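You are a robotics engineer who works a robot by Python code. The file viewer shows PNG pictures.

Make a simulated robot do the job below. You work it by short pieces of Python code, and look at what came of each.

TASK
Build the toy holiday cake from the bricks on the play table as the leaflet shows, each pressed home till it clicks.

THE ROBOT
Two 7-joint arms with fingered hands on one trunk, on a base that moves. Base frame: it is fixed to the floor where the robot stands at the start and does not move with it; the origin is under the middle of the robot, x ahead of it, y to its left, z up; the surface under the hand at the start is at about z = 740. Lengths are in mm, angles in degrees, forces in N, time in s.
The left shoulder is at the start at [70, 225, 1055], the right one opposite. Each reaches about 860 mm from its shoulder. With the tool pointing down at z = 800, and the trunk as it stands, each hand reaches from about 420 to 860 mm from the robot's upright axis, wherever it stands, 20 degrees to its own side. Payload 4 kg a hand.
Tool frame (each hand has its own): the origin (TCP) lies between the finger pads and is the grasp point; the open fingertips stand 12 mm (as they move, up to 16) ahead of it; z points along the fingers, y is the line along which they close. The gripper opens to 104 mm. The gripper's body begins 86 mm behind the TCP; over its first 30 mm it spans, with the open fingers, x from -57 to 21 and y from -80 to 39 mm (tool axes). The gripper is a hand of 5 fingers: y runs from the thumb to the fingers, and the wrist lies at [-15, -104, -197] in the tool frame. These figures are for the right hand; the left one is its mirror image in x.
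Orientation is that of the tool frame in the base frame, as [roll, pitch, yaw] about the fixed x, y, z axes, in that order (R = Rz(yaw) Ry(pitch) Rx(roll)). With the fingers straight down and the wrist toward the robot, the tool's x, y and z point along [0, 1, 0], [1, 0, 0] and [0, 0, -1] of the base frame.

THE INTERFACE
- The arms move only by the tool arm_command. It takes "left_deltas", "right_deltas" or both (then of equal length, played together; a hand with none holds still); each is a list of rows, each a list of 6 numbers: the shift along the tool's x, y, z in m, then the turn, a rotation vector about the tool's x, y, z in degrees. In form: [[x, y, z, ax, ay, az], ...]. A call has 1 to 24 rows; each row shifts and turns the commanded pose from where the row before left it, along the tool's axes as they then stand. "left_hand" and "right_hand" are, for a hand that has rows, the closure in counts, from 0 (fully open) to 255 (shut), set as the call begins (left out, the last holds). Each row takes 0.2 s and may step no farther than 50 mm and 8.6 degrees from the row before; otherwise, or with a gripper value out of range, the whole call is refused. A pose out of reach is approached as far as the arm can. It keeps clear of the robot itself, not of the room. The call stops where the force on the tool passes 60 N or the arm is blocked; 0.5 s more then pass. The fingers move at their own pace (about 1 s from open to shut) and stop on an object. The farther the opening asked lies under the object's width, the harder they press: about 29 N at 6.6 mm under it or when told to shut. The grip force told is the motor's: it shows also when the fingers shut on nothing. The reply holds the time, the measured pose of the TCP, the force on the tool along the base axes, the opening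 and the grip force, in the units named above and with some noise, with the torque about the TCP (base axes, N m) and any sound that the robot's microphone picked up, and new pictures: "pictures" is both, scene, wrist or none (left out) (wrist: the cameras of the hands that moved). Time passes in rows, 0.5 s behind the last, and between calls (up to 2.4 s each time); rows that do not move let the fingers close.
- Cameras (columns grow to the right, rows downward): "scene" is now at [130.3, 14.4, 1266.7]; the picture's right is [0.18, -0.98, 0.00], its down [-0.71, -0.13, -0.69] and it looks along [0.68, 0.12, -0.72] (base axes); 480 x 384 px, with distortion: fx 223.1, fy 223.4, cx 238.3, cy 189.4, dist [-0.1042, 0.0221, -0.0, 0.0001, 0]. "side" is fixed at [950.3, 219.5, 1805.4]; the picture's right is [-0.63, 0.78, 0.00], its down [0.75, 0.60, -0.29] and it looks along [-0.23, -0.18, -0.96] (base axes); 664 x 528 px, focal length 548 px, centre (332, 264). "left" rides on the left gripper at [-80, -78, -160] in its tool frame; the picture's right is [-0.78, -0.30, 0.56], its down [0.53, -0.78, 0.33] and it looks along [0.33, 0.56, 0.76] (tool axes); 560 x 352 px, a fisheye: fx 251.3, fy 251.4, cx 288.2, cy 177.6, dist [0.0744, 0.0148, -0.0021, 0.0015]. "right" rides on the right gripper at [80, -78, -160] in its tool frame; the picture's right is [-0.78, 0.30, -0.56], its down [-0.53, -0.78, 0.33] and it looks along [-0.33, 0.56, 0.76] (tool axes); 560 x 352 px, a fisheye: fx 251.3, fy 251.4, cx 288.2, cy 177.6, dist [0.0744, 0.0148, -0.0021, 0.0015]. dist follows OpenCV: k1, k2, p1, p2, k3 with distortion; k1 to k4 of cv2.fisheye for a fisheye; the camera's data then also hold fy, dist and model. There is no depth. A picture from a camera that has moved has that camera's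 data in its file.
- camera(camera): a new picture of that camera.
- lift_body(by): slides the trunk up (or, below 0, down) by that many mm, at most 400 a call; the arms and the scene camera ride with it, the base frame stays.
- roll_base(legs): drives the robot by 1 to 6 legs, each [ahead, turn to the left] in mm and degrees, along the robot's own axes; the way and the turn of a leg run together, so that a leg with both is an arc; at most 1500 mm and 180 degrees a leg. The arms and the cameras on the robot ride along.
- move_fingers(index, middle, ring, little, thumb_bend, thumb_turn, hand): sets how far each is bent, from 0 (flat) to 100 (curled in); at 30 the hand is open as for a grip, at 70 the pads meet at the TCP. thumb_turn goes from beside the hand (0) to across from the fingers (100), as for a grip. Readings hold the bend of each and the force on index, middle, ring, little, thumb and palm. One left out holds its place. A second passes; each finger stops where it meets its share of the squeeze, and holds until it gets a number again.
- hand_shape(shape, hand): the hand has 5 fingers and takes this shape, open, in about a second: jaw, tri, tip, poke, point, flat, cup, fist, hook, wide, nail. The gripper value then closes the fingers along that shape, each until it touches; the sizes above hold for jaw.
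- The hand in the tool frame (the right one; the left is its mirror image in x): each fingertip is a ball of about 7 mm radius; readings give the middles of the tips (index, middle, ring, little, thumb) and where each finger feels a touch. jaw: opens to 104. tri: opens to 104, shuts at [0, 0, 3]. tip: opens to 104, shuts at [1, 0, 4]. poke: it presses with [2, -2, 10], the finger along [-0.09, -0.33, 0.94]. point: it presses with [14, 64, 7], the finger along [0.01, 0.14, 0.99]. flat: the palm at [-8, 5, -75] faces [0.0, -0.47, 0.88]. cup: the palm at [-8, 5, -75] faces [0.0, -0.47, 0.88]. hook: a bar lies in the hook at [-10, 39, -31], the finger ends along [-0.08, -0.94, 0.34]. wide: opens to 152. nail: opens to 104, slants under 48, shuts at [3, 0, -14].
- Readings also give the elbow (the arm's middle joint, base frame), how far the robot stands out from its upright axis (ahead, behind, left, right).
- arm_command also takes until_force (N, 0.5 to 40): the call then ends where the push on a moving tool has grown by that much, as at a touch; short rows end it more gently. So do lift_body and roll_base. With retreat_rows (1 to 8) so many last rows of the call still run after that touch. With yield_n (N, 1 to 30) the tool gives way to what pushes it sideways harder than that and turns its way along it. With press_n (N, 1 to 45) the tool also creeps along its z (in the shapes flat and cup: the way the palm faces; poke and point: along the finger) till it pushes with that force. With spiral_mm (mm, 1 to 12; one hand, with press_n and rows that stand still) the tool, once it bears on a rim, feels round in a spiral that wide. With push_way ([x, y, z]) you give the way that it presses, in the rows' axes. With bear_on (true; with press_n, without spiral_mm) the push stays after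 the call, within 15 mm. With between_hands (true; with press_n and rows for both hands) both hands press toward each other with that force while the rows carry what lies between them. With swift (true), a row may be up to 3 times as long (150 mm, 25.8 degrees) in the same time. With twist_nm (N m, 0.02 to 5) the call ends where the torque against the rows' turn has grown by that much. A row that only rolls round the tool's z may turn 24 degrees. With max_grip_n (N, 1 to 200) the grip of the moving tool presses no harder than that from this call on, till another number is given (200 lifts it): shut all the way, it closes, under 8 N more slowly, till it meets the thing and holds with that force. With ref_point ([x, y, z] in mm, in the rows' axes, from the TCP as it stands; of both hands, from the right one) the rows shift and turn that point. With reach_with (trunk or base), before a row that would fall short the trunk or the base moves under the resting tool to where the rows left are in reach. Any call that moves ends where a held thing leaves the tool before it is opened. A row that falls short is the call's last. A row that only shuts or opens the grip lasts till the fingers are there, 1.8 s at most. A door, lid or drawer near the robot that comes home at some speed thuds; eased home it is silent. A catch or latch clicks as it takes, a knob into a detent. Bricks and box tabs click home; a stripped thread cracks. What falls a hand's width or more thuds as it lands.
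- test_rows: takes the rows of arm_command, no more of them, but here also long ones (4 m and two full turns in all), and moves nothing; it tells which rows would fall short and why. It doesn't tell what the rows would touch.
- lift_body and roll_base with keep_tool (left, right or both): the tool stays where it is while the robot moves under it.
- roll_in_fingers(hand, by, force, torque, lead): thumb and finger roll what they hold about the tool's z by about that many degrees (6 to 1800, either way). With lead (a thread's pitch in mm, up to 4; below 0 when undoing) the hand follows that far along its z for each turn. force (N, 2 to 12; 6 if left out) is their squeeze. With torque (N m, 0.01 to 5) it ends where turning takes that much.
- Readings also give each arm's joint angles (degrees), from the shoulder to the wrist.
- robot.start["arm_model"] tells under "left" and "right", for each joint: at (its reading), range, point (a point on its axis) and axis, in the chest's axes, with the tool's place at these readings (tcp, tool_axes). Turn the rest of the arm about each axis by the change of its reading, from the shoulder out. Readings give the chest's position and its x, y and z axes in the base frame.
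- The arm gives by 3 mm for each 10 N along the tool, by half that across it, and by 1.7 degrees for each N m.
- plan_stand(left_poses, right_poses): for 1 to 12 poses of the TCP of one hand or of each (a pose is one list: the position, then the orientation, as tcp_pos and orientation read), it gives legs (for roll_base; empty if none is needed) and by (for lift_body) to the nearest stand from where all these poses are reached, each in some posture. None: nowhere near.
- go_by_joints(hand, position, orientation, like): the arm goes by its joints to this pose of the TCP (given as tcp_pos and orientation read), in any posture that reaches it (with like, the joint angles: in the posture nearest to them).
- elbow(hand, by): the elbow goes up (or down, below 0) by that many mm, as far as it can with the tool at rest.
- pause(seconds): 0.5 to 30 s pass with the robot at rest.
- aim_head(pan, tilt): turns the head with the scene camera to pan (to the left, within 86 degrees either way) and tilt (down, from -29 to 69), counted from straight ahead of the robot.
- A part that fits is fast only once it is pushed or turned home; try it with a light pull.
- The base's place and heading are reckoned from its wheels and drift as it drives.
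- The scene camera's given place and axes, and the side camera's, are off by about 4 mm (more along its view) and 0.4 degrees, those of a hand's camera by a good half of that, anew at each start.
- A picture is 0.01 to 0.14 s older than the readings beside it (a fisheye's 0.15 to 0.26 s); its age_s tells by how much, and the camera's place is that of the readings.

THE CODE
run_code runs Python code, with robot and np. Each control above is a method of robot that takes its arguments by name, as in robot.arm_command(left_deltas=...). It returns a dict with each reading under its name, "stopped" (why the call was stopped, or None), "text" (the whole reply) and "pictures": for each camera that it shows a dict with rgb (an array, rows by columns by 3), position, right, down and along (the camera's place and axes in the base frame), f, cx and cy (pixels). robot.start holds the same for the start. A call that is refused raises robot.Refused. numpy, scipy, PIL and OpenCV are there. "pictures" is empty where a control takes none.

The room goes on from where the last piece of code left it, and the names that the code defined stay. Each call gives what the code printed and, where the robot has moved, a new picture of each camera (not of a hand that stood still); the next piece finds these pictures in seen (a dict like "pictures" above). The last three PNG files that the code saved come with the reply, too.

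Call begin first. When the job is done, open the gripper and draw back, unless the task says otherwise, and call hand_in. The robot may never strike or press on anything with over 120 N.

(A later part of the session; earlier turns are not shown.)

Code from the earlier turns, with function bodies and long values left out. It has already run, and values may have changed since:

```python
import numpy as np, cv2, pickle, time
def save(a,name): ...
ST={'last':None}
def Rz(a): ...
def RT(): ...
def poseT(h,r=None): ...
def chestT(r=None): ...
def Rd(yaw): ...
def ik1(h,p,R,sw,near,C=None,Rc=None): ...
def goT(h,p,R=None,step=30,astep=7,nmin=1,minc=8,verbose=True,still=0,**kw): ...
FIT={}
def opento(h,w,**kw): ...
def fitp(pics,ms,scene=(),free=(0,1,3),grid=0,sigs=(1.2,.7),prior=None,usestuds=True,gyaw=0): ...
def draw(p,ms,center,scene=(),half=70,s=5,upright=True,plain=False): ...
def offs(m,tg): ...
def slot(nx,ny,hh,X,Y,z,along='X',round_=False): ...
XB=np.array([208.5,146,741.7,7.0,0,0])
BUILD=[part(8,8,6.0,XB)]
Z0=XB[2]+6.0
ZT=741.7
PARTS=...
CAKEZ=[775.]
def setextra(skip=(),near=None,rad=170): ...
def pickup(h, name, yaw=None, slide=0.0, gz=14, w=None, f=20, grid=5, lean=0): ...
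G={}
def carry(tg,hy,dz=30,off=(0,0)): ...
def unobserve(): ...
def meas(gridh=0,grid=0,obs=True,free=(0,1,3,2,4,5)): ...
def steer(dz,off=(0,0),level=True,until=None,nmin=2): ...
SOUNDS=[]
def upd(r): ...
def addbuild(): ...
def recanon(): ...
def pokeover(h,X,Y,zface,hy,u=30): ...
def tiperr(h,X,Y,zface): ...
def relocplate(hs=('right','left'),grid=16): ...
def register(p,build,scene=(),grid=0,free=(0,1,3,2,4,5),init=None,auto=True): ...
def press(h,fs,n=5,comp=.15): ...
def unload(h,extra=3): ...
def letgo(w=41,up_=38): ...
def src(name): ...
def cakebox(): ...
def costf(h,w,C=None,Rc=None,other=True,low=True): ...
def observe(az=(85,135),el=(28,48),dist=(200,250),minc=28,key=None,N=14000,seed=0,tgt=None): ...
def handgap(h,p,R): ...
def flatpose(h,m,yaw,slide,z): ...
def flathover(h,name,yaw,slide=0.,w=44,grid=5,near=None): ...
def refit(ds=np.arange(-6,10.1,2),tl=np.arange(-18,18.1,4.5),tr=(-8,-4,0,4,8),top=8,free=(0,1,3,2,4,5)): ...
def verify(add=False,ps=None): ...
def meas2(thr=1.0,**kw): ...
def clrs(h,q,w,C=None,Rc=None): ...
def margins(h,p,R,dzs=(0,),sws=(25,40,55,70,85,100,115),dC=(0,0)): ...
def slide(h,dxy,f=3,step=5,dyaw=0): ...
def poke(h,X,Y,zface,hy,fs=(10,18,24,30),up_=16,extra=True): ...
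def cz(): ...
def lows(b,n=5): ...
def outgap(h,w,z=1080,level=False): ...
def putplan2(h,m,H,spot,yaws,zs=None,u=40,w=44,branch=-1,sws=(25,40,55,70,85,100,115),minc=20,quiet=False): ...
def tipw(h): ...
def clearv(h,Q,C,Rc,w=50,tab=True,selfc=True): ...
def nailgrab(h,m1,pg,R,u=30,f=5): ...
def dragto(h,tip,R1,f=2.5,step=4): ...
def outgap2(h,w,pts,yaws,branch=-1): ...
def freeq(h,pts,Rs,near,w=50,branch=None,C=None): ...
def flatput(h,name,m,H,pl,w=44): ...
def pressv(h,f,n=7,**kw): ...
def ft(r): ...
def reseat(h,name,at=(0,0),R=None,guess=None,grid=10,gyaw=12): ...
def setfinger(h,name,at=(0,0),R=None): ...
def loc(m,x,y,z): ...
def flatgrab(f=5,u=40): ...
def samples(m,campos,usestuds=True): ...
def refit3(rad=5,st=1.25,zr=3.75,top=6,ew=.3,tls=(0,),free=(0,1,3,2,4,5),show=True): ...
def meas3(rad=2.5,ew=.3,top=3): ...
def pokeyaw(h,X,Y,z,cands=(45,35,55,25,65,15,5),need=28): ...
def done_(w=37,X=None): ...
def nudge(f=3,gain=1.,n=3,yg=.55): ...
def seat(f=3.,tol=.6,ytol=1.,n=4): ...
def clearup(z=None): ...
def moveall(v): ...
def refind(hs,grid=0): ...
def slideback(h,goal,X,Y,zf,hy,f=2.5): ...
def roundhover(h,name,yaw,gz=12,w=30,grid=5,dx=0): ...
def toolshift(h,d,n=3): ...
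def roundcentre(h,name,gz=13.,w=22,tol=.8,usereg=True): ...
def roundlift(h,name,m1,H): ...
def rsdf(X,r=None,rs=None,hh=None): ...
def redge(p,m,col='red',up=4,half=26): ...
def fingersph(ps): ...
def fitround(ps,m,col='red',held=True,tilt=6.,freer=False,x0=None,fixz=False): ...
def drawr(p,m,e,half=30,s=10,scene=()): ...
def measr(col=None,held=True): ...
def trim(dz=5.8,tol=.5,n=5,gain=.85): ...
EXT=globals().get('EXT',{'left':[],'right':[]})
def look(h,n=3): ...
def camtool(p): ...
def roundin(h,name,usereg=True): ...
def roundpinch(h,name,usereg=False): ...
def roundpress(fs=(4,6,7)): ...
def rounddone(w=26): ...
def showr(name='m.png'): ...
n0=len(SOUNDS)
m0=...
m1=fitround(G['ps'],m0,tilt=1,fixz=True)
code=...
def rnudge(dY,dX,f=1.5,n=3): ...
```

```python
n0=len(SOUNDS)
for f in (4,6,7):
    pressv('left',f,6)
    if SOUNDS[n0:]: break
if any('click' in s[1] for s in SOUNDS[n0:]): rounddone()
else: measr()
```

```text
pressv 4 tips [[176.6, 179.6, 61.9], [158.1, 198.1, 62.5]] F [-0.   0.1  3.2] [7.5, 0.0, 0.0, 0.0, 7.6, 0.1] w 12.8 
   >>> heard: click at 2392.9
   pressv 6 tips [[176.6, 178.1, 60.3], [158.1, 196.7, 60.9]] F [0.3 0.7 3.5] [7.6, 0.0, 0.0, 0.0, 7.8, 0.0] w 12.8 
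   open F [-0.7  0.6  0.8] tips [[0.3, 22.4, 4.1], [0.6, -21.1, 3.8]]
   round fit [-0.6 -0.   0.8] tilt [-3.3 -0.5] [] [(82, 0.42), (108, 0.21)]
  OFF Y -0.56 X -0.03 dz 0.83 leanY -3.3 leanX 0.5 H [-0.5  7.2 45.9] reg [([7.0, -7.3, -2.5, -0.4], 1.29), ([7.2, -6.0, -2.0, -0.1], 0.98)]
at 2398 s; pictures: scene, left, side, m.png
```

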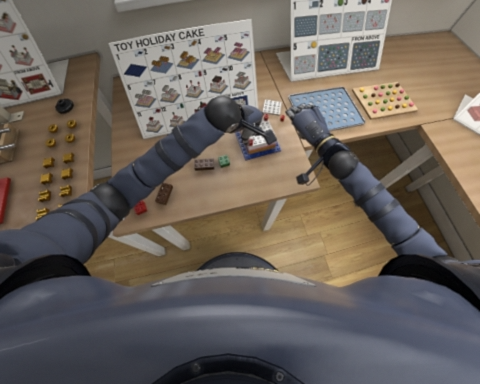

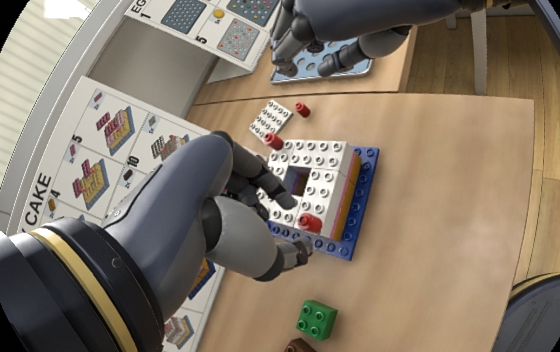

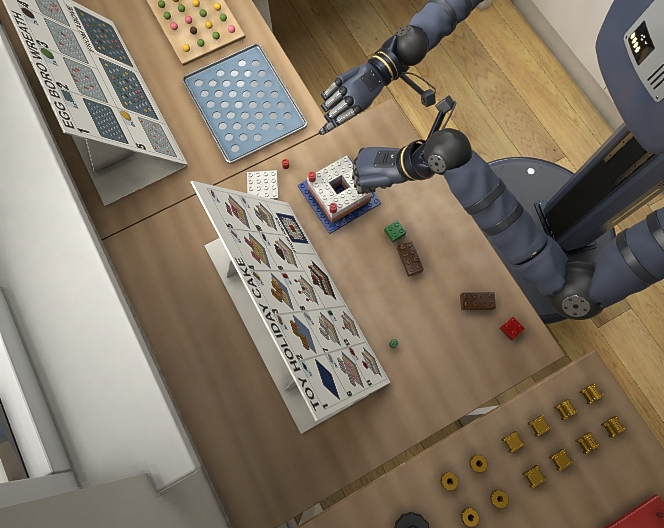

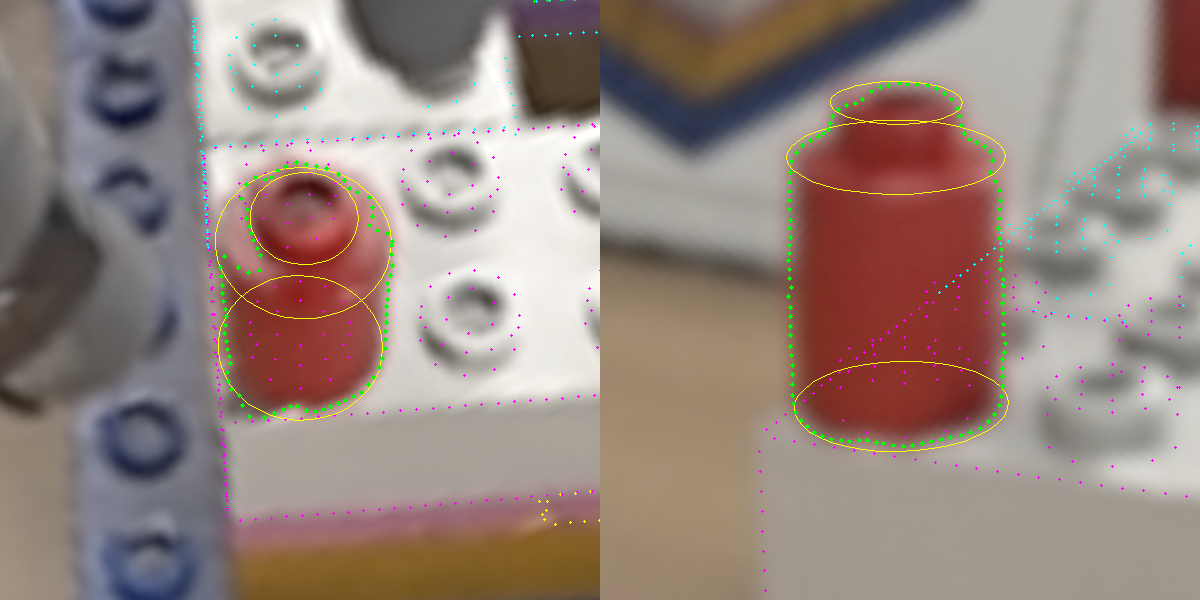

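```python
addbuild()
h='left'; p=poseT(h)[0]; goT(h,[p[0]-10,p[1]+30,CAKEZ[0]+60],verbose=False)
G['h']='right'; unobserve()
h='right'; C,Rc=chestT(); setextra(['red4'],PARTS['red4']['x'])
for yaw in (45,60,75,90,105):
    for sw in (40,60):
        R=Rd(yaw); p=np.r_[PARTS['red4']['x'][:2],ZT+16]
        q,mg=ik1(h,p,R,sw,np.array([45,25,-50,70,80,-60,-50.])); print(yaw,sw,round(mg),np.round(q),[k[:2] for k in clrs(h,q,30) if k[0] not in('table',)][:3])
```

```text
plate now [216.1 144.2   3.3]
  path 10 clr [51, 57, 61, 78, 68, 68, 73, 89, 113]
  real clr [57, 59, 77, 79, 67, 71, 138]
l T [ 170.6  519.6 1079.3] yaw -24.9 tilt [0. 0.] F [-0.6  0.5  0.1] w 27.7 gf 0.2 q [ 64  77 -43 133  76 -82  42] clr 138 lkit 6 stop None []
45 40 40 [ 49.  17. -35.  45.  67. -62. -57.] [('parts', 18), ('leaf', 48), ('strutR', 125)]
45 60 43 [ 55.  22. -56.  45.  84. -54. -55.] [('parts', 18), ('leaf', 48), ('strutR', 125)]
60 40 25 [ 57.  12. -37.  27.  75. -69. -80.] [('parts', 33), ('leaf', 46), ('strutR', 122)]
60 60 25 [ 61.  15. -57.  27.  94. -64. -79.] [('parts', 33), ('leaf', 46), ('strutR', 122)]
75 40 -999 [  71.    2.  140.    7.  -99.  -74. -109.] [('parts', 49), ('leaf', 54), ('strutR', 124)]
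75 60 -999 [  70.    1.  120.    7.  -79.  -76. -109.] [('parts', 49), ('leaf', 54), ('strutR', 124)]
90 40 -999 [ 72.   1. 140.   7.  77.  83.  61.] [('parts', 28), ('leaf', 66), ('strutR', 132)]
90 60 -999 [  71.    0.  120.    7.  -83.  -84. -120.] [('parts', 28), ('leaf', 66), ('strutR', 132)]
105 40 -999 [ 73.  -0. 139.   7.  72.  90.  50.] [('parts', 22), ('leaf', 84), ('strutR', 136)]
105 60 -999 [ 72.  -1. 120.   7.  92.  91.  50.] [('parts', 22), ('leaf', 84), ('strutR', 136)]
at 2406 s; pictures: scene, left, side
```

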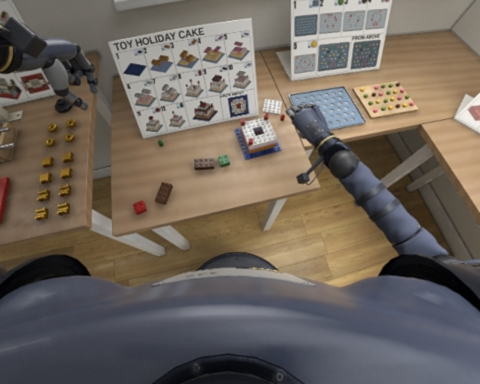

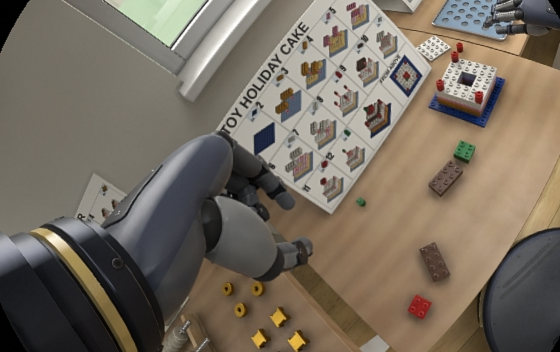

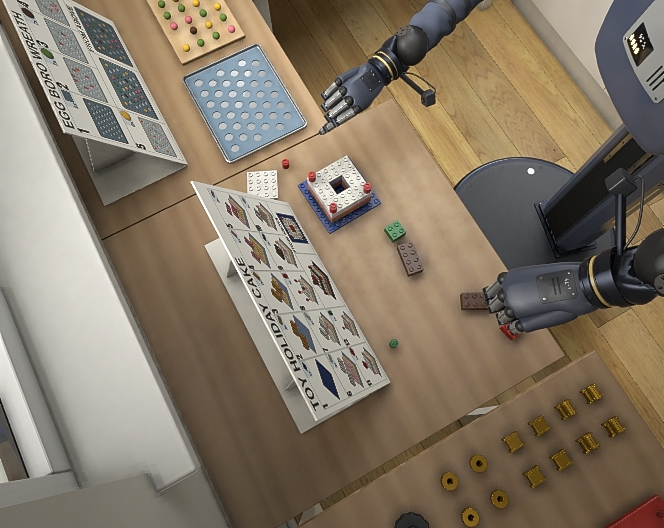

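```python
m1=roundhover('right','red4',46,gz=13.5,w=30,sws=(45,55))
p=ST['fp'][0]; mw=fitp([p],PARTS['wplate'],(),free=(0,1,3),grid=5,gyaw=3); print(np.round(mw['x'],1),FIT['s'])
save(draw(p,[m1,mw],m1['x'][:3]+[20,0,0],half=75,s=4),'m.png')
```

```text
path 12 clr [39, 61, 56, 50, 46, 45, 44, 44, 45, 44, 29]
  real clr [60, 61, 55, 50, 46, 45, 44, 44, 45, 44, 29]
r T [282.8  32.7 798.2] yaw 45.7 tilt [-0.1 -0.2] F [ 0.1  0.1 -0.6] w 30.1 gf 0.1 q [ 51  21 -41  52  71 -64 -51] clr 58 leaf 56 stop None []
  part [282.   30.9 741.7   0. ] moved [-1.6 -1.6  0. ] s 0.93 [80]
  grasp clr (21.3, 'parts', 58)
  part [282.5  31.6 741.7   0. ] moved [0.5 0.7 0. ] s 1.08 [84]
  part [281.6  32.3 741.7   0. ] moved [-0.9  0.7  0. ] s 1.11 [81]
  in tool [-1.2  1.8 16.7] tips [[0.2, 21.8, 4.0], [-0.1, -22.8, 3.7]]
[346.3  49.4 741.7 -25.6   0.    0. ] 1.22
at 2421 s; pictures: scene, right, side, p.png, h.png, m.png
```

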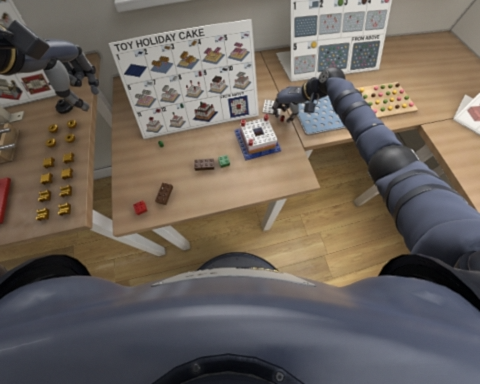

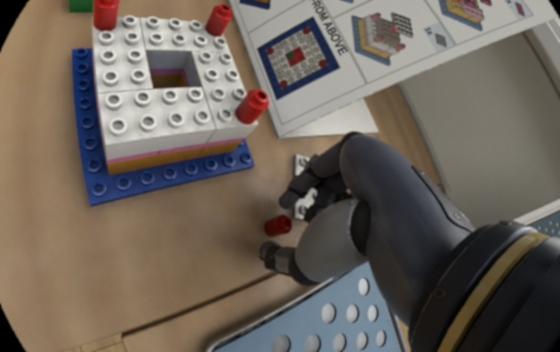

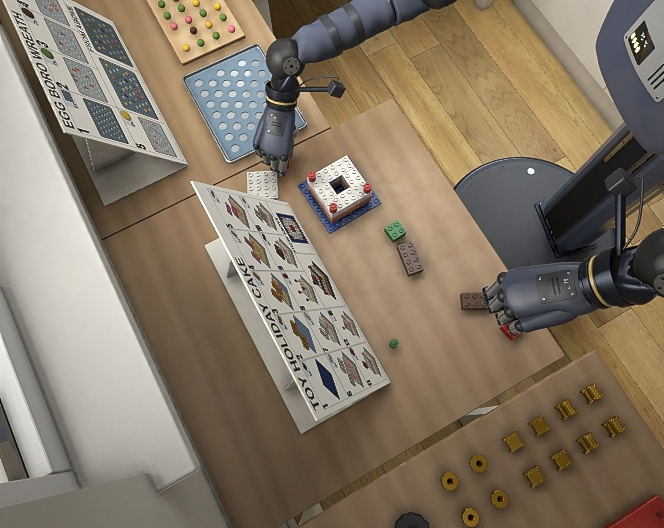

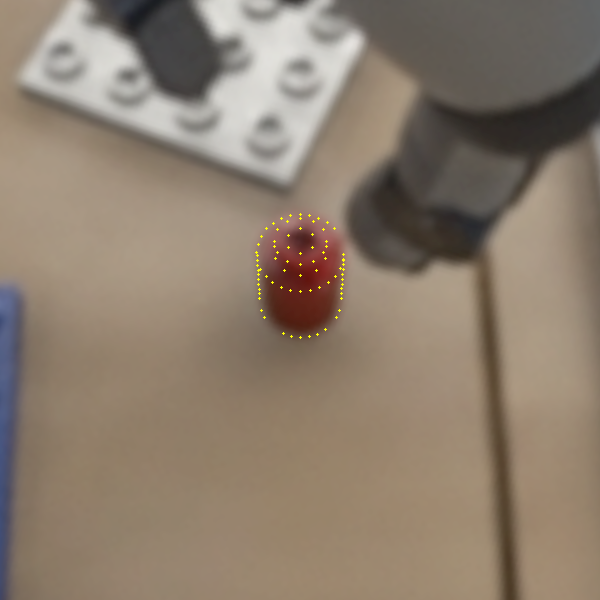

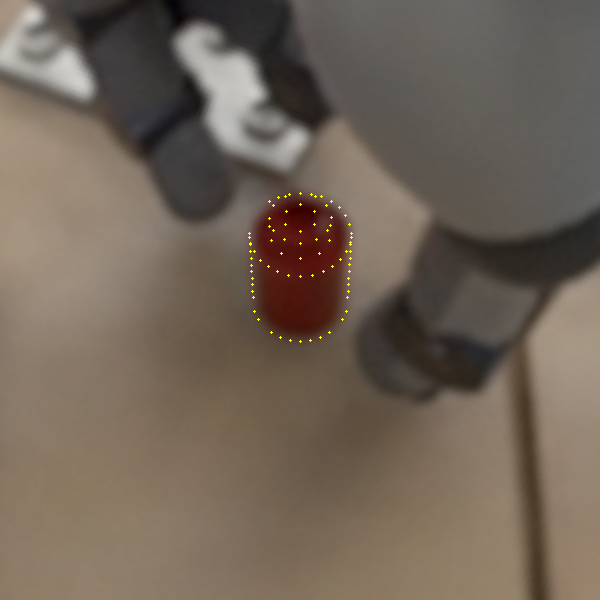

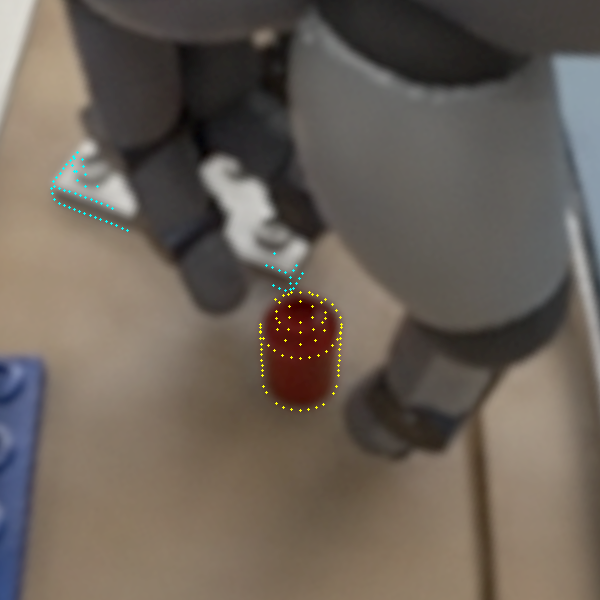

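```python
print(len(EXT['right']))
m1,H=roundcentre('right','red4',usereg=True,w=24)
roundpinch('right','red4',usereg=True)
```

```text
6
  in tool [-1.5  1.9 17.5] px [279.3 225.1] s 1.15 tips [[0.2, 21.8, 4.0], [-0.1, -22.8, 3.7]]
  in tool [-0.5  2.4 16.7] px [278.9 223.5] s 1.1 tips [[-0.1, 18.7, 4.3], [0.0, -20.1, 2.3]]
  in tool [-0.5 -0.2 17.4] px [277.6 226.4] s 1.05 tips [[-0.1, 18.7, 4.3], [0.0, -20.1, 2.3]]
r T [285.   33.1 758.2] yaw 45.7 tilt [-0.1 -0.1] F [ 0.  -0.1 -0.2] w 9.0 gf 3.8 q [ 51  18 -40  44  71 -60 -58] clr 23 parts 58 stop None []
  tips [[1.2, 12.7, 3.8], [-1.1, -14.0, 3.1]] [4.4, 0.0, 0.0, 0.0, 4.4, 0.0]
  in tool [-1.   1.3 17.3] px [278.6 225. ] s 1.01 tips [[1.2, 12.7, 3.8], [-1.1, -14.0, 3.1]]
r T [285.   33.1 758.2] yaw 45.7 tilt [-0.1 -0.1] F [-0.  -0.1 -0. ] w 10.2 gf 8.0 q [ 51  18 -40  44  71 -60 -58] clr 23 parts 58 stop None []
  tips [[1.2, 12.7, 3.8], [-0.4, -12.8, 2.7]] [7.5, 0.0, 0.0, 0.1, 7.6, 0.0]
  in tool [-1.3  0.8 17.3] px [278.8 225.8] s 1.0 tips [[1.2, 12.7, 3.8], [-0.4, -12.8, 2.7]]
  lifted [[1.2, 12.7, 3.8], [-0.4, -12.8, 2.7]] [7.4, 0.0, 0.0, 0.0, 7.6, 0.1]
at 2430 s; pictures: scene, right, side, h.png
```

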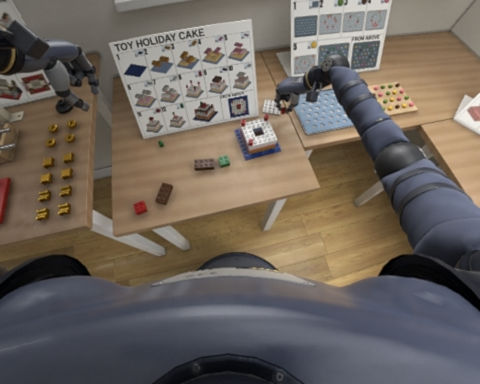

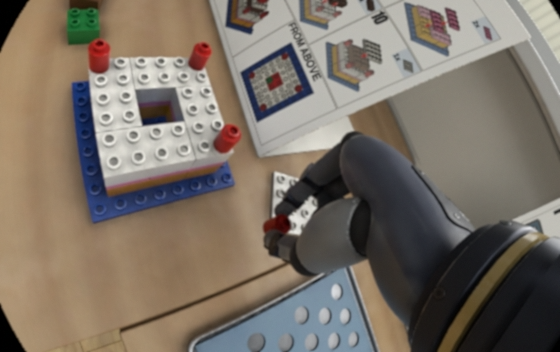

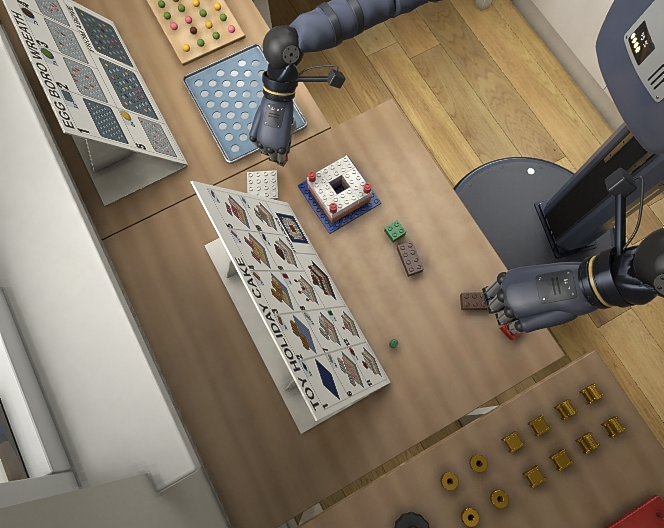

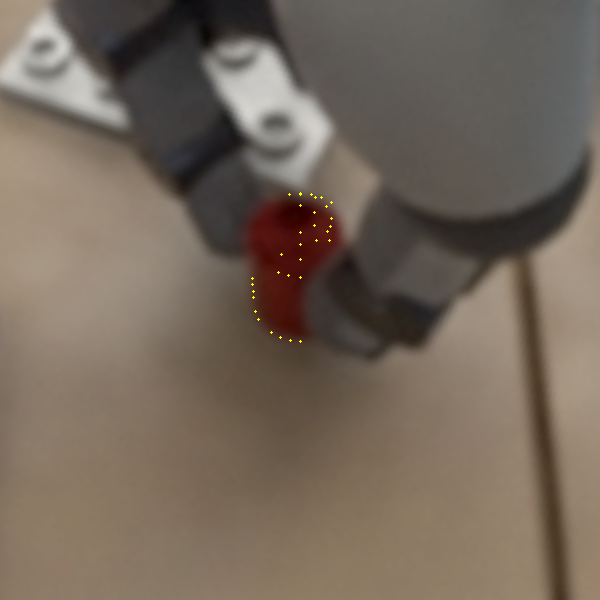

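```python
tg=slot(1,1,19.2,6.5,1.5,Z0+44.8,'X',True)
carry(tg,45,dz=28)
observe(az=(115,155),el=(15,32),N=40000,tgt=tg['x'][:3]+[15,10,5])
meas(grid=2.5); measr(); steer(12); measr(); steer(6.3,level=False,until=3); measr()
```

```text
path 6 clr [54, 50, 46, 46, 36]
  real clr [55, 50, 46, 48, 36]
r T [176.6 101.9 870.9] yaw 45.1 tilt [0.2 0. ] F [-0.4  0.8 -0.9] w 10.5 gf 7.6 q [ 42  36 -44  97  65 -70 -18] clr 158 parts 59 stop None []
r T [176.9 104.2 838.3] yaw 45.1 tilt [0.2 0. ] F [-0.   0.3  0.5] w 10.5 gf 8.2 q [ 40  35 -45  95  63 -66 -21] clr 138 table 59 stop None []
  obs c 42 [ 41.  27. -84. 101. -44. -66.  77.] [239. 243. 850.] az/el [141.  22.] 205 los 1.00
  path 9 clr [113, 89, 71, 64, 64, 65, 61, 42]
  real clr [66, 58, 66, 66, 49, 39]
l T [238.  242.9 850.2] yaw -44.4 tilt [-46.9  19. ] F [-0.1 -0.   0. ] w 27.8 gf 0.1 q [ 37  27 -80 102 -45 -64  75] clr 39 lstuff 6 stop None []
  reg [([-0.6, 2.0, -0.3, -0.3, 0.0, -0.0], np.float64(0.97), 2051), ([0.0, 0.8, -1.6, -0.1, 0.2, -0.2], np.float64(1.28), 2716)] held [-2.3  0.3  1.   0.  -2.4 -0.5] 1.27 [36, 57]
  OFF Y -1.65 X 0.78 dz 29.99 yaw 0.00 tilt -2.1 -0.5
   round fit [ 0.6  0.  -0.7] tilt [-0.1 -0.3] [] [(32, 0.38), (72, 0.12)]
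  OFF Y -1.07 X 0.79 dz 29.27 leanY -0.3 leanX -0.2 H [-0.5 -0.6 17. ] reg [([-0.7, 1.9, -0.4, -0.3], 0.98), ([-0.1, 0.7, -1.6, -0.2], 1.3)]
   round fit [-1.4 -0.  -0.2] tilt [-1.2 -2.2] [] [(29, 0.39), (77, 0.19)]
  OFF Y 0.72 X 0.08 dz 12.07 leanY -2.1 leanX -1.4 H [ 0.5 -1.6 17.2] reg [([-2.2, 1.2, -0.4, -0.5], 0.97), ([-0.2, 0.6, -1.6, -0.3], 1.28)]
   round fit [ 0.8  0.2 -0. ] tilt [-0.1 -0.2] [] [(38, 0.29), (78, 0.31)]
  OFF Y 1.14 X -0.80 dz 5.36 leanY -0.2 leanX -0.1 H [ 0.1 -0.9 17.3] reg [([-1.3, 0.9, -0.1, -0.5], 0.99), ([-0.2, 0.6, -1.6, -0.3], 1.28)]
at 2450 s; pictures: scene, right, left, side, m.png
```

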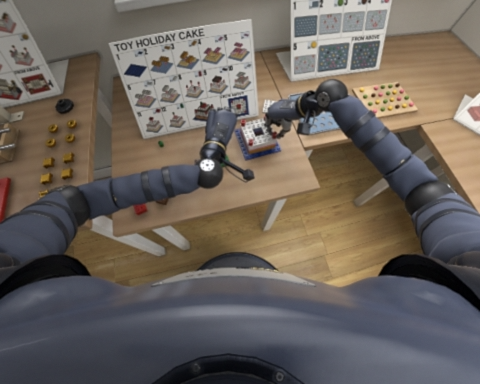

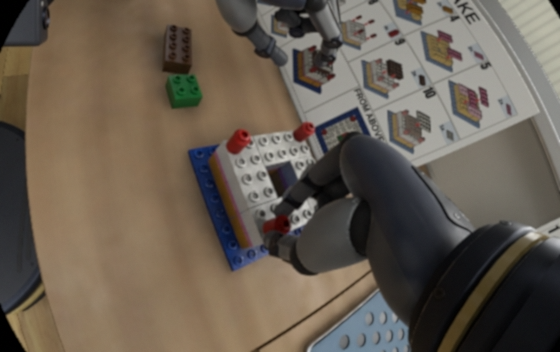

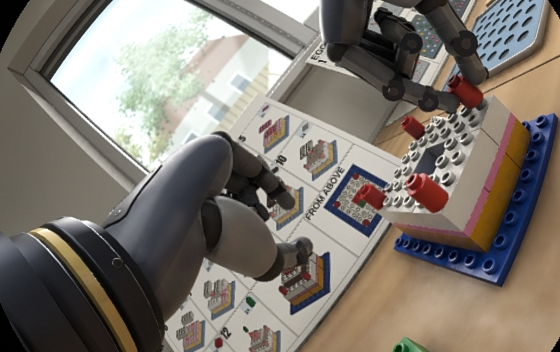

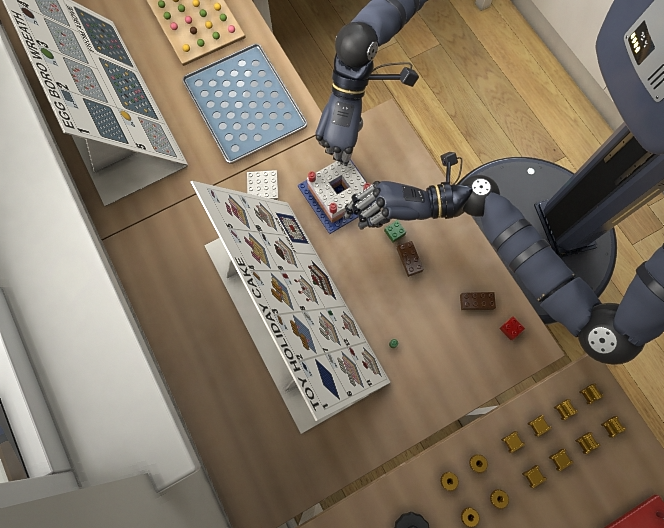

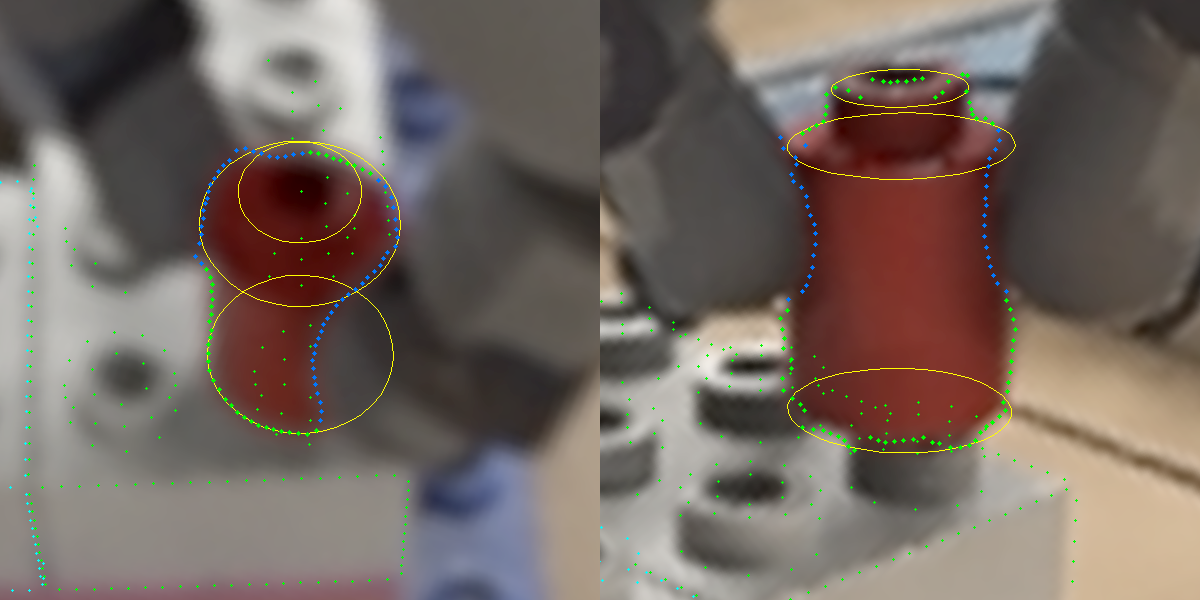

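```python
print(trim(tol=.6,n=3,gain=.7)); ck=roundpress()
if ck: rounddone()
```

```text
round fit [-0.9  1.7  1.4] tilt [-1.9 -2.2] [] [(54, 0.33), (80, 0.18)]
  OFF Y -0.40 X -0.92 dz 6.16 leanY -2.1 leanX -2.1 H [ 1.9 -0.2 15.9] reg [([-1.1, 0.9, -0.1, -0.4], 0.99), ([-0.2, 0.6, -1.6, -0.3], 1.29)]
   round fit [ 2.  -1.2 -0.2] tilt [-1.8 -1.8] [] [(42, 0.3), (78, 0.19)]
  OFF Y -1.06 X -0.23 dz 6.29 leanY -1.7 leanX -2.0 H [-0.4  0.3 16.1] reg [([-0.5, 0.9, 1.0, -0.2], 0.98), ([-0.2, 0.6, -1.6, -0.3], 1.28)]
   round fit [-1.1  1.2  0.7] tilt [-1.6 -1.7] [] [(59, 0.41), (90, 0.29)]
  OFF Y 0.30 X 0.46 dz 6.07 leanY -1.6 leanX -1.8 H [ 1.2  0.4 15.4] reg [([-0.9, 1.8, 0.9, -0.2], 0.99), ([-0.2, 0.6, -1.6, -0.3], 1.29)]
False
   pressv 2 tips [[187.4, 111.4, 66.2], [169.0, 91.6, 66.7]] F [-0.   0.1  0.4] [8.4, 0.0, 0.1, 0.0, 8.7, 0.0] w 8.9 
   round fit [-1.6 -0.8 -0.3] tilt [-1.7 -1.5] [] [(54, 0.26), (75, 0.34)]
  OFF Y 0.34 X -0.03 dz 2.70 leanY -1.4 leanX -1.8 H [ 1.8 -1.3 15.7] reg [([-1.7, 1.2, 0.6, 0.0], 0.98), ([-0.1, 0.5, -1.6, -0.1], 1.27)]
   pressv 4 tips [[185.9, 112.2, 65.7], [168.2, 93.6, 66.1]] F [-0.  -0.3  3.5] [8.7, 0.0, 0.0, 0.0, 9.1, 0.0] w 9.5 
   >>> heard: click at 2460.8
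   pressv 6 tips [[187.1, 111.3, 62.2], [168.9, 93.0, 61.9]] F [-0.2 -0.1  3.6] [8.5, 0.1, 0.0, 0.1, 9.1, 0.1] w 10.2 
CLICK
   open F [-0.6 -0.6  0.6] tips [[0.2, 21.8, 3.9], [0.0, -20.9, 2.8]]
   (wide search right: 0.55 -> 0.98)
   (wide search left: 0.71 -> 1.30)
   round fit [0.2 0.3 0.4] tilt [-4.5  4.3] [] [(75, 0.4), (113, 0.17)]
  OFF Y 0.18 X -0.24 dz 0.42 leanY -4.5 leanX -4.2 H [-1.2  5.2 47. ] reg [([4.0, 5.5, -0.5, 0.3], 0.98), ([5.3, 5.5, -1.8, 0.0], 1.3)]
at 2466 s; pictures: scene, right, side, m.png
```

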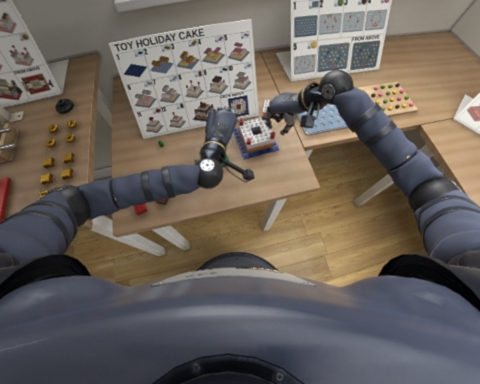

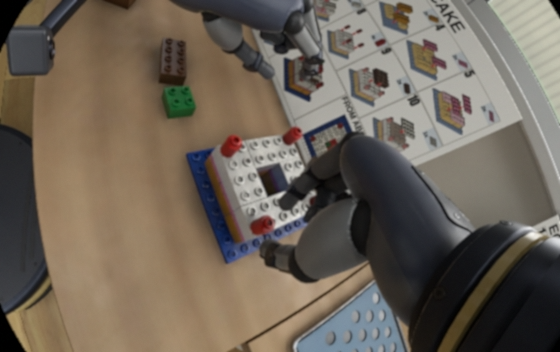

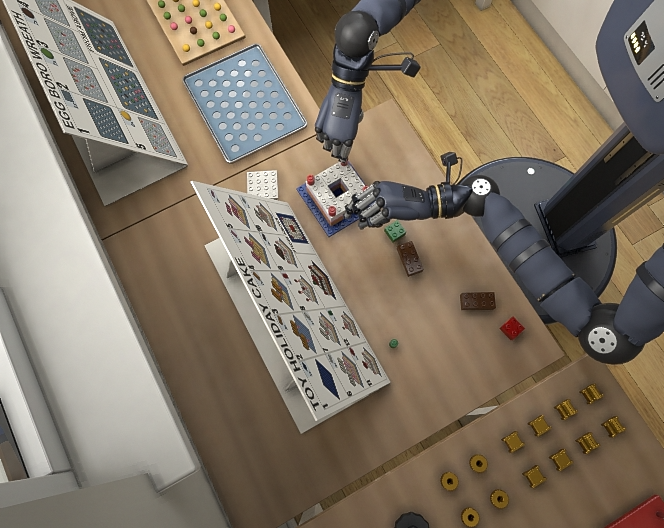

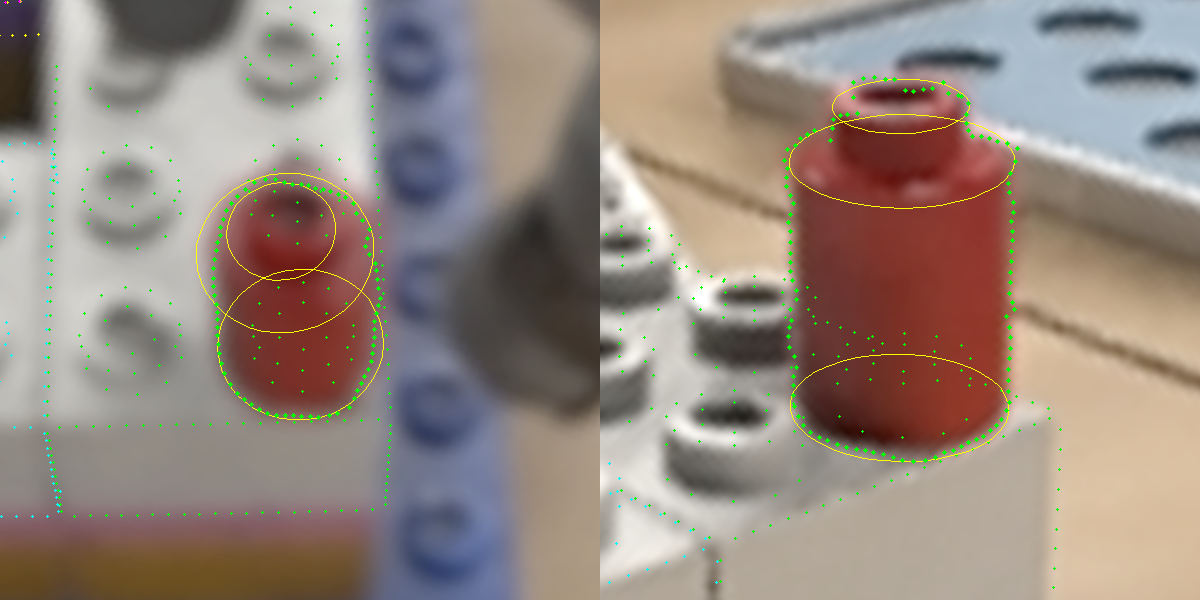

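```python
addbuild()
h='right'; p=poseT(h)[0]; goT(h,[p[0]-10,p[1]-10,CAKEZ[0]+60],verbose=False); unobserve()
print(np.array(ST['last']['right_fingertips']))
opento(h,66); print(np.array(ST['last']['right_fingertips'])); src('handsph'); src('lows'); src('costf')
```

```text
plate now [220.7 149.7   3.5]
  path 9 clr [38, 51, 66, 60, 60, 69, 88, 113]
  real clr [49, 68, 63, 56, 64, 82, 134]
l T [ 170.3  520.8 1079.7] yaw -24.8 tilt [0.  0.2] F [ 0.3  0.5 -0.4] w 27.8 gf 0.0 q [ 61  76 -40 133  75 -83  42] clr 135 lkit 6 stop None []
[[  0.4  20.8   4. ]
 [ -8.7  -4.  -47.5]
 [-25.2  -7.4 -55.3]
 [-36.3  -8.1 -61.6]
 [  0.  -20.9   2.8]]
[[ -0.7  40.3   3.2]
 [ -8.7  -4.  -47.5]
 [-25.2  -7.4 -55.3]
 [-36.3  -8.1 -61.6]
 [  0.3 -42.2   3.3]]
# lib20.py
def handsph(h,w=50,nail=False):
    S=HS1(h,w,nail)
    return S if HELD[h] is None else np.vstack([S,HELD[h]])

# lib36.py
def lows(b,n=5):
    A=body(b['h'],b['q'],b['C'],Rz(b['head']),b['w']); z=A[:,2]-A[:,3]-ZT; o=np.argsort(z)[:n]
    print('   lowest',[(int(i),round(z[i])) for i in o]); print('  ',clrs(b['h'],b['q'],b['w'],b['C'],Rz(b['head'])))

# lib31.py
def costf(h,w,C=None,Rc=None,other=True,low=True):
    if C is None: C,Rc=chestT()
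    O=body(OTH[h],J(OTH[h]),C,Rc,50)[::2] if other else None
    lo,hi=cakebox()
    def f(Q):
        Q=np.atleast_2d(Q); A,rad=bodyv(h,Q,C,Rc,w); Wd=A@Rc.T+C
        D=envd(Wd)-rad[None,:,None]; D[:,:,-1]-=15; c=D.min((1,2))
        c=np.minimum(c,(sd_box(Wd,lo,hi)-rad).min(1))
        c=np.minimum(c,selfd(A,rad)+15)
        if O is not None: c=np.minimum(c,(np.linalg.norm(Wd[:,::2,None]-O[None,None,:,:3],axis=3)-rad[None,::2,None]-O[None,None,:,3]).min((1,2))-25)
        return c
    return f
at 2475 s; pictures: scene, right, left, side
```

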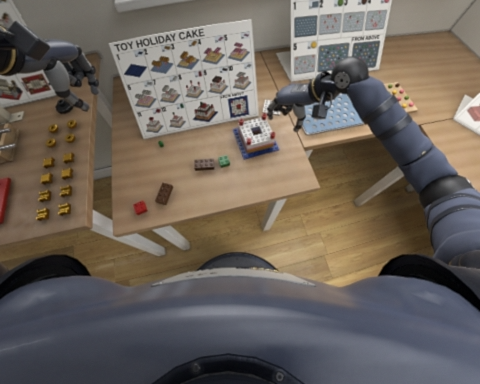

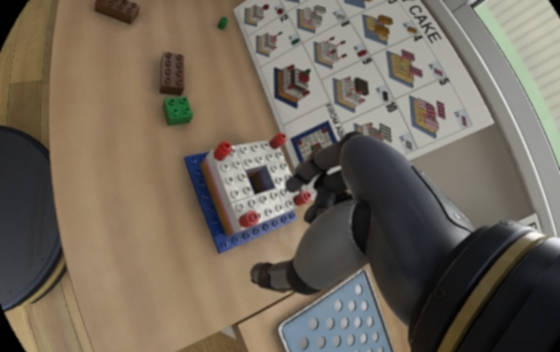

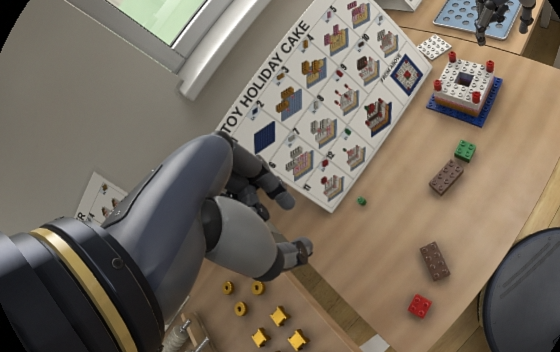

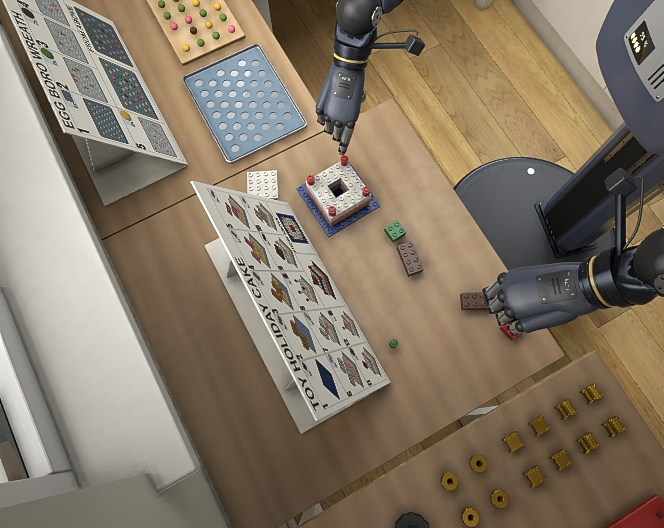

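```python
pickup('right','br1',yaw=-9,slide=0,gz=14,w=44,f=20)
print(np.round(G['H'][1],1))
tg=slot(4,2,19.2,4,5,Z0+44.8,'X'); carry(tg,4,dz=32)
observe(az=(70,135),el=(25,45),N=30000)
meas(grid=2.5); refit3(top=4); cz()
```

```text
path 15 clr [50, 61, 71, 79, 81, 76, 68, 60, 52, 46, 43, 38, 47, 33]
  real clr [60, 71, 81, 76, 69, 58, 52, 46, 43, 46, 52, 32]
r T [159.1 339.2 800.6] yaw -9.1 tilt [-0.1  0.1] F [0.4 0.3 0. ] w 44.8 gf 0.1 q [ 38   1 -70  93   3 -89  67] clr 108 table 58 stop None []
  part [ 163.8  341.2  741.7 -100.1] moved [ 5.   2.7 -1.2] s 0.83 [376]
  grasp clr (65.8, 'table', 58)
r T [162.9 339.9 759.2] yaw -10.0 tilt [-0.1  0.1] F [ 0.  -0.2  0. ] w 24.8 gf 19.9 q [ 36   0 -72  87   0 -84  68] clr 66 table 58 stop None []
  tips [[2.1, 17.6, 3.9], [-1.9, -22.4, 3.4]] [18.6, 0.1, 0.0, 0.0, 18.7, 0.0]
  part [161.6 340.6 782.8 -98.5] moved [-1.5 -1.7  1.6] s 1.12 [225]
[-0.6 -0.6 17.5]
  path 4 clr [50, 43, 36]
  real clr [48, 50, 35]
r T [236.5 151.6 870.1] yaw 2.0 tilt [-0.3  0. ] F [-0.   0.9  0. ] w 24.0 gf 20.0 q [ 41  18 -44  96  23 -80  30] clr 102 leaf 56 stop None []
r T [237.  152.2 843.3] yaw 2.0 tilt [0.1 0.2] F [ 0.3 -0.3  0.9] w 24.0 gf 20.4 q [ 39  18 -45  93  22 -76  30] clr 88 leaf 56 stop None []
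  obs c 44 [  71.   30. -112.   97.  -16.   13.  -66.] [110. 154. 861.] az/el [101.  26.] 202 los 1.00
  path 14 clr [121, 109, 100, 94, 90, 84, 64, 43, 41, 38, 38, 48, 30]
  real clr [91, 83, 63, 42, 45, 38, 56, 47, 30]
l T [109.8 154.3 861.5] yaw -164.2 tilt [96.3 33. ] F [ 0.7  0.7 -1.1] w 27.8 gf 0.1 q [  69   31 -110   96  -22   13  -62] clr 99 table 24 stop None []
  reg [([0.3, 1.7, -1.5, 0.2, -0.0, -0.0], np.float64(1.01), 2520), ([-0.5, -0.7, -1.2, -0.1, 0.2, 0.1], np.float64(1.21), 2184)] held [-0.5  1.4 -1.5 -1.6  1.8  0.5] 1.01 [230, 331]
  OFF Y -1.18 X -1.12 dz 33.13 yaw -1.74 tilt -0.7 1.9
   [([0.3, -0.1, -0.1], 0.97), ([0.3, -0.1, -0.1], 0.97), ([0.2, -0.1, -0.0], 0.97), ([0.1, 0.0, 0.0], 0.97)]
  OFF Y -0.92 X -0.97 dz 32.98 yaw -1.96 tilt -0.9 1.6 H [ 1.3 -0.9 19.2]
   corners (2,4):34.1 (2,6):33.6 (6,4):32.3 (6,6):31.8
at 2510 s; pictures: scene, right, left, side, p.png, h.png, m.png
```

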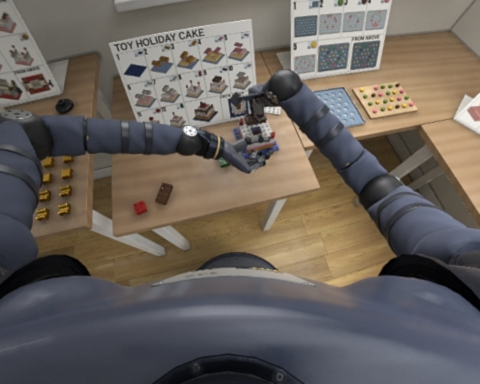

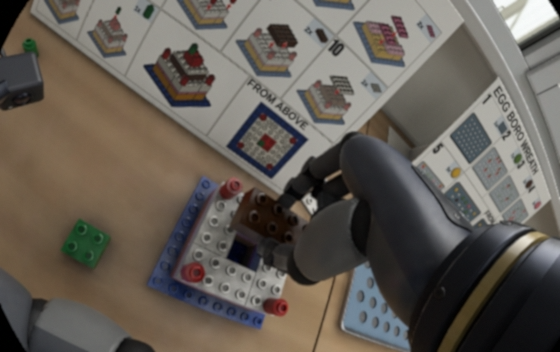

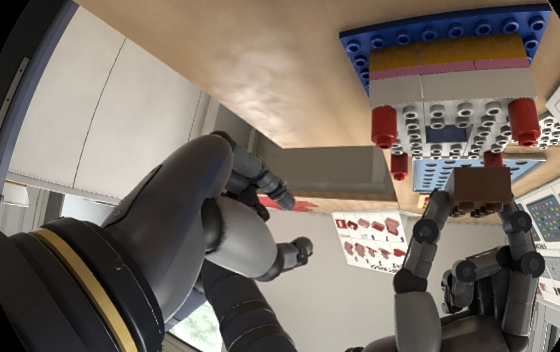

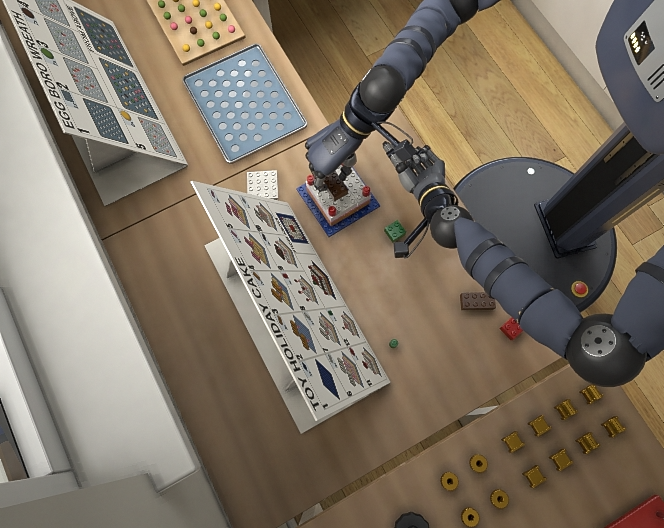

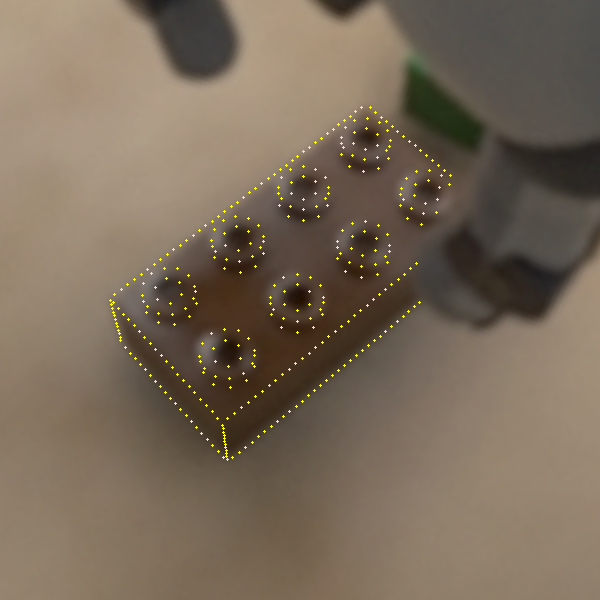

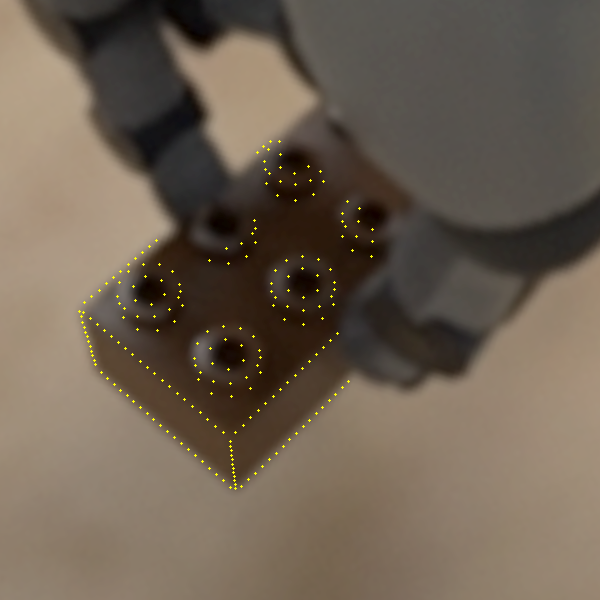

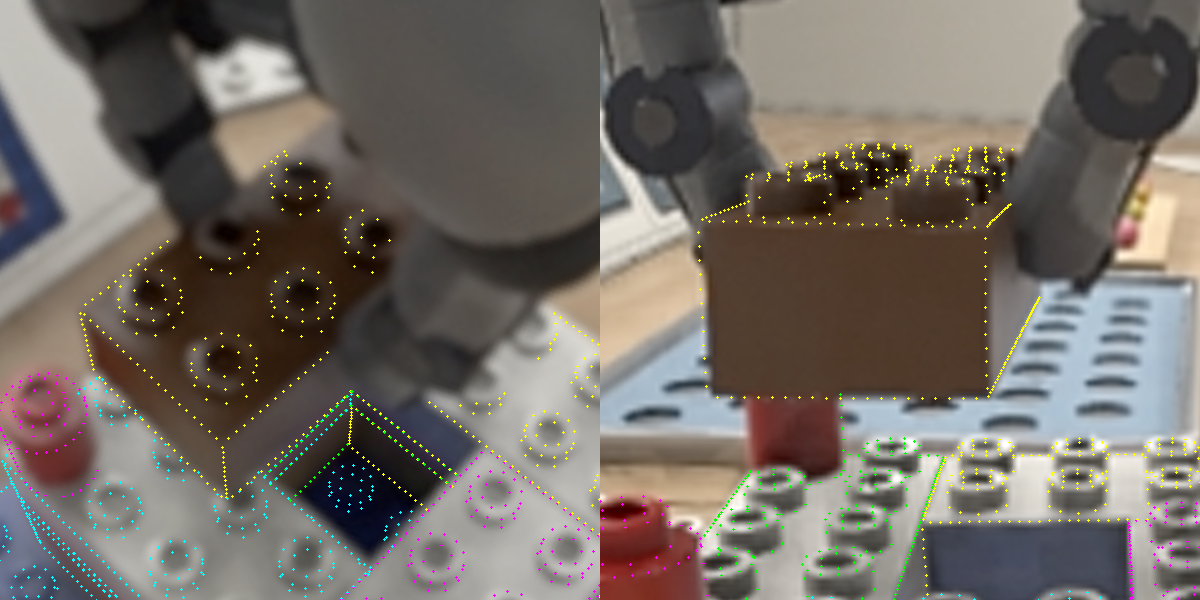

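```python
off=(0,-1.)
steer(27,off); o=meas3()
if abs(o[3])>1.5 or np.hypot(o[0]+1,o[1])>1.3: steer(27,off); o=meas3()
p,R=poseT('right'); print('gap',handgap('right',p-[0,0,27],R))
steer(12,off,until=3); meas3(); steer(6.5,until=3); meas3()
ok=seat(); print('seat',ok); cz()
```

```text
reg [([0.3, 0.8, -1.8, -0.1], 0.98), ([-0.5, -0.8, -1.1, -0.2], 1.19)]
   [([0.5, 0.0, -1.9], 0.93), ([0.6, 0.1, -1.9], 0.93), ([0.4, 0.0, -2.0], 0.93)]
  OFF Y -1.02 X 0.66 dz 27.36 yaw -0.15 tilt 0.4 -0.1 H [ 1.4 -0.4 21.1]
gap (48, 41)
  reg [([0.7, 0.1, -2.2, -0.1], 1.0), ([-0.6, -0.7, -1.0, -0.2], 1.17)]
   [([-1.3, -1.4, 0.1], 0.93), ([-1.1, -1.2, 0.2], 0.93), ([-1.1, -1.2, 0.2], 0.93)]
  OFF Y -0.31 X -0.78 dz 11.42 yaw -0.03 tilt -0.2 0.0 H [ 0.  -1.8 20.9]
  reg [([-0.1, -0.1, -2.1, -0.0], 1.0), ([-0.6, -0.7, -1.0, -0.2], 1.17)]
   [([0.5, 0.7, 0.9], 0.88), ([0.5, 0.7, 0.9], 0.88), ([0.6, 0.7, 1.0], 0.88)]
  OFF Y -0.94 X 0.30 dz 6.15 yaw 0.12 tilt -0.1 0.0 H [ 0.6 -1.3 20. ]
   press 3.0 z 814.2 F [-0.4  0.1  2.1] w 24.0 
  reg [([-0.0, 1.4, -1.6, 0.1], 1.0), ([-0.5, -0.6, -1.1, -0.2], 1.19)]
   [([-1.0, 0.3, 0.7], 0.87), ([-1.9, 1.5, 2.3], 0.79), ([-1.0, 0.4, 0.7], 0.87)]
  OFF Y -1.24 X -0.11 dz 3.98 yaw -0.15 tilt 0.3 0.1 H [ 1.  -2.3 19.3]
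   nudge F [-0.6 -0.5  2. ] [] None
  reg [([0.2, 0.6, -1.5, -0.1], 1.01), ([-0.3, -0.4, -0.9, 0.1], 1.19)]
   [([0.2, -0.2, 1.1], 0.95), ([0.0, -0.2, 1.1], 0.95), ([0.2, -0.2, 1.1], 0.95)]
  OFF Y -0.36 X 0.09 dz 3.86 yaw 0.96 tilt 0.1 0.1 H [ 0.8 -2.1 18.2]
seat True
   corners (2,4):3.9 (2,6):3.9 (6,4):3.8 (6,6):3.8
at 2521 s; pictures: scene, right, side, m.png
```

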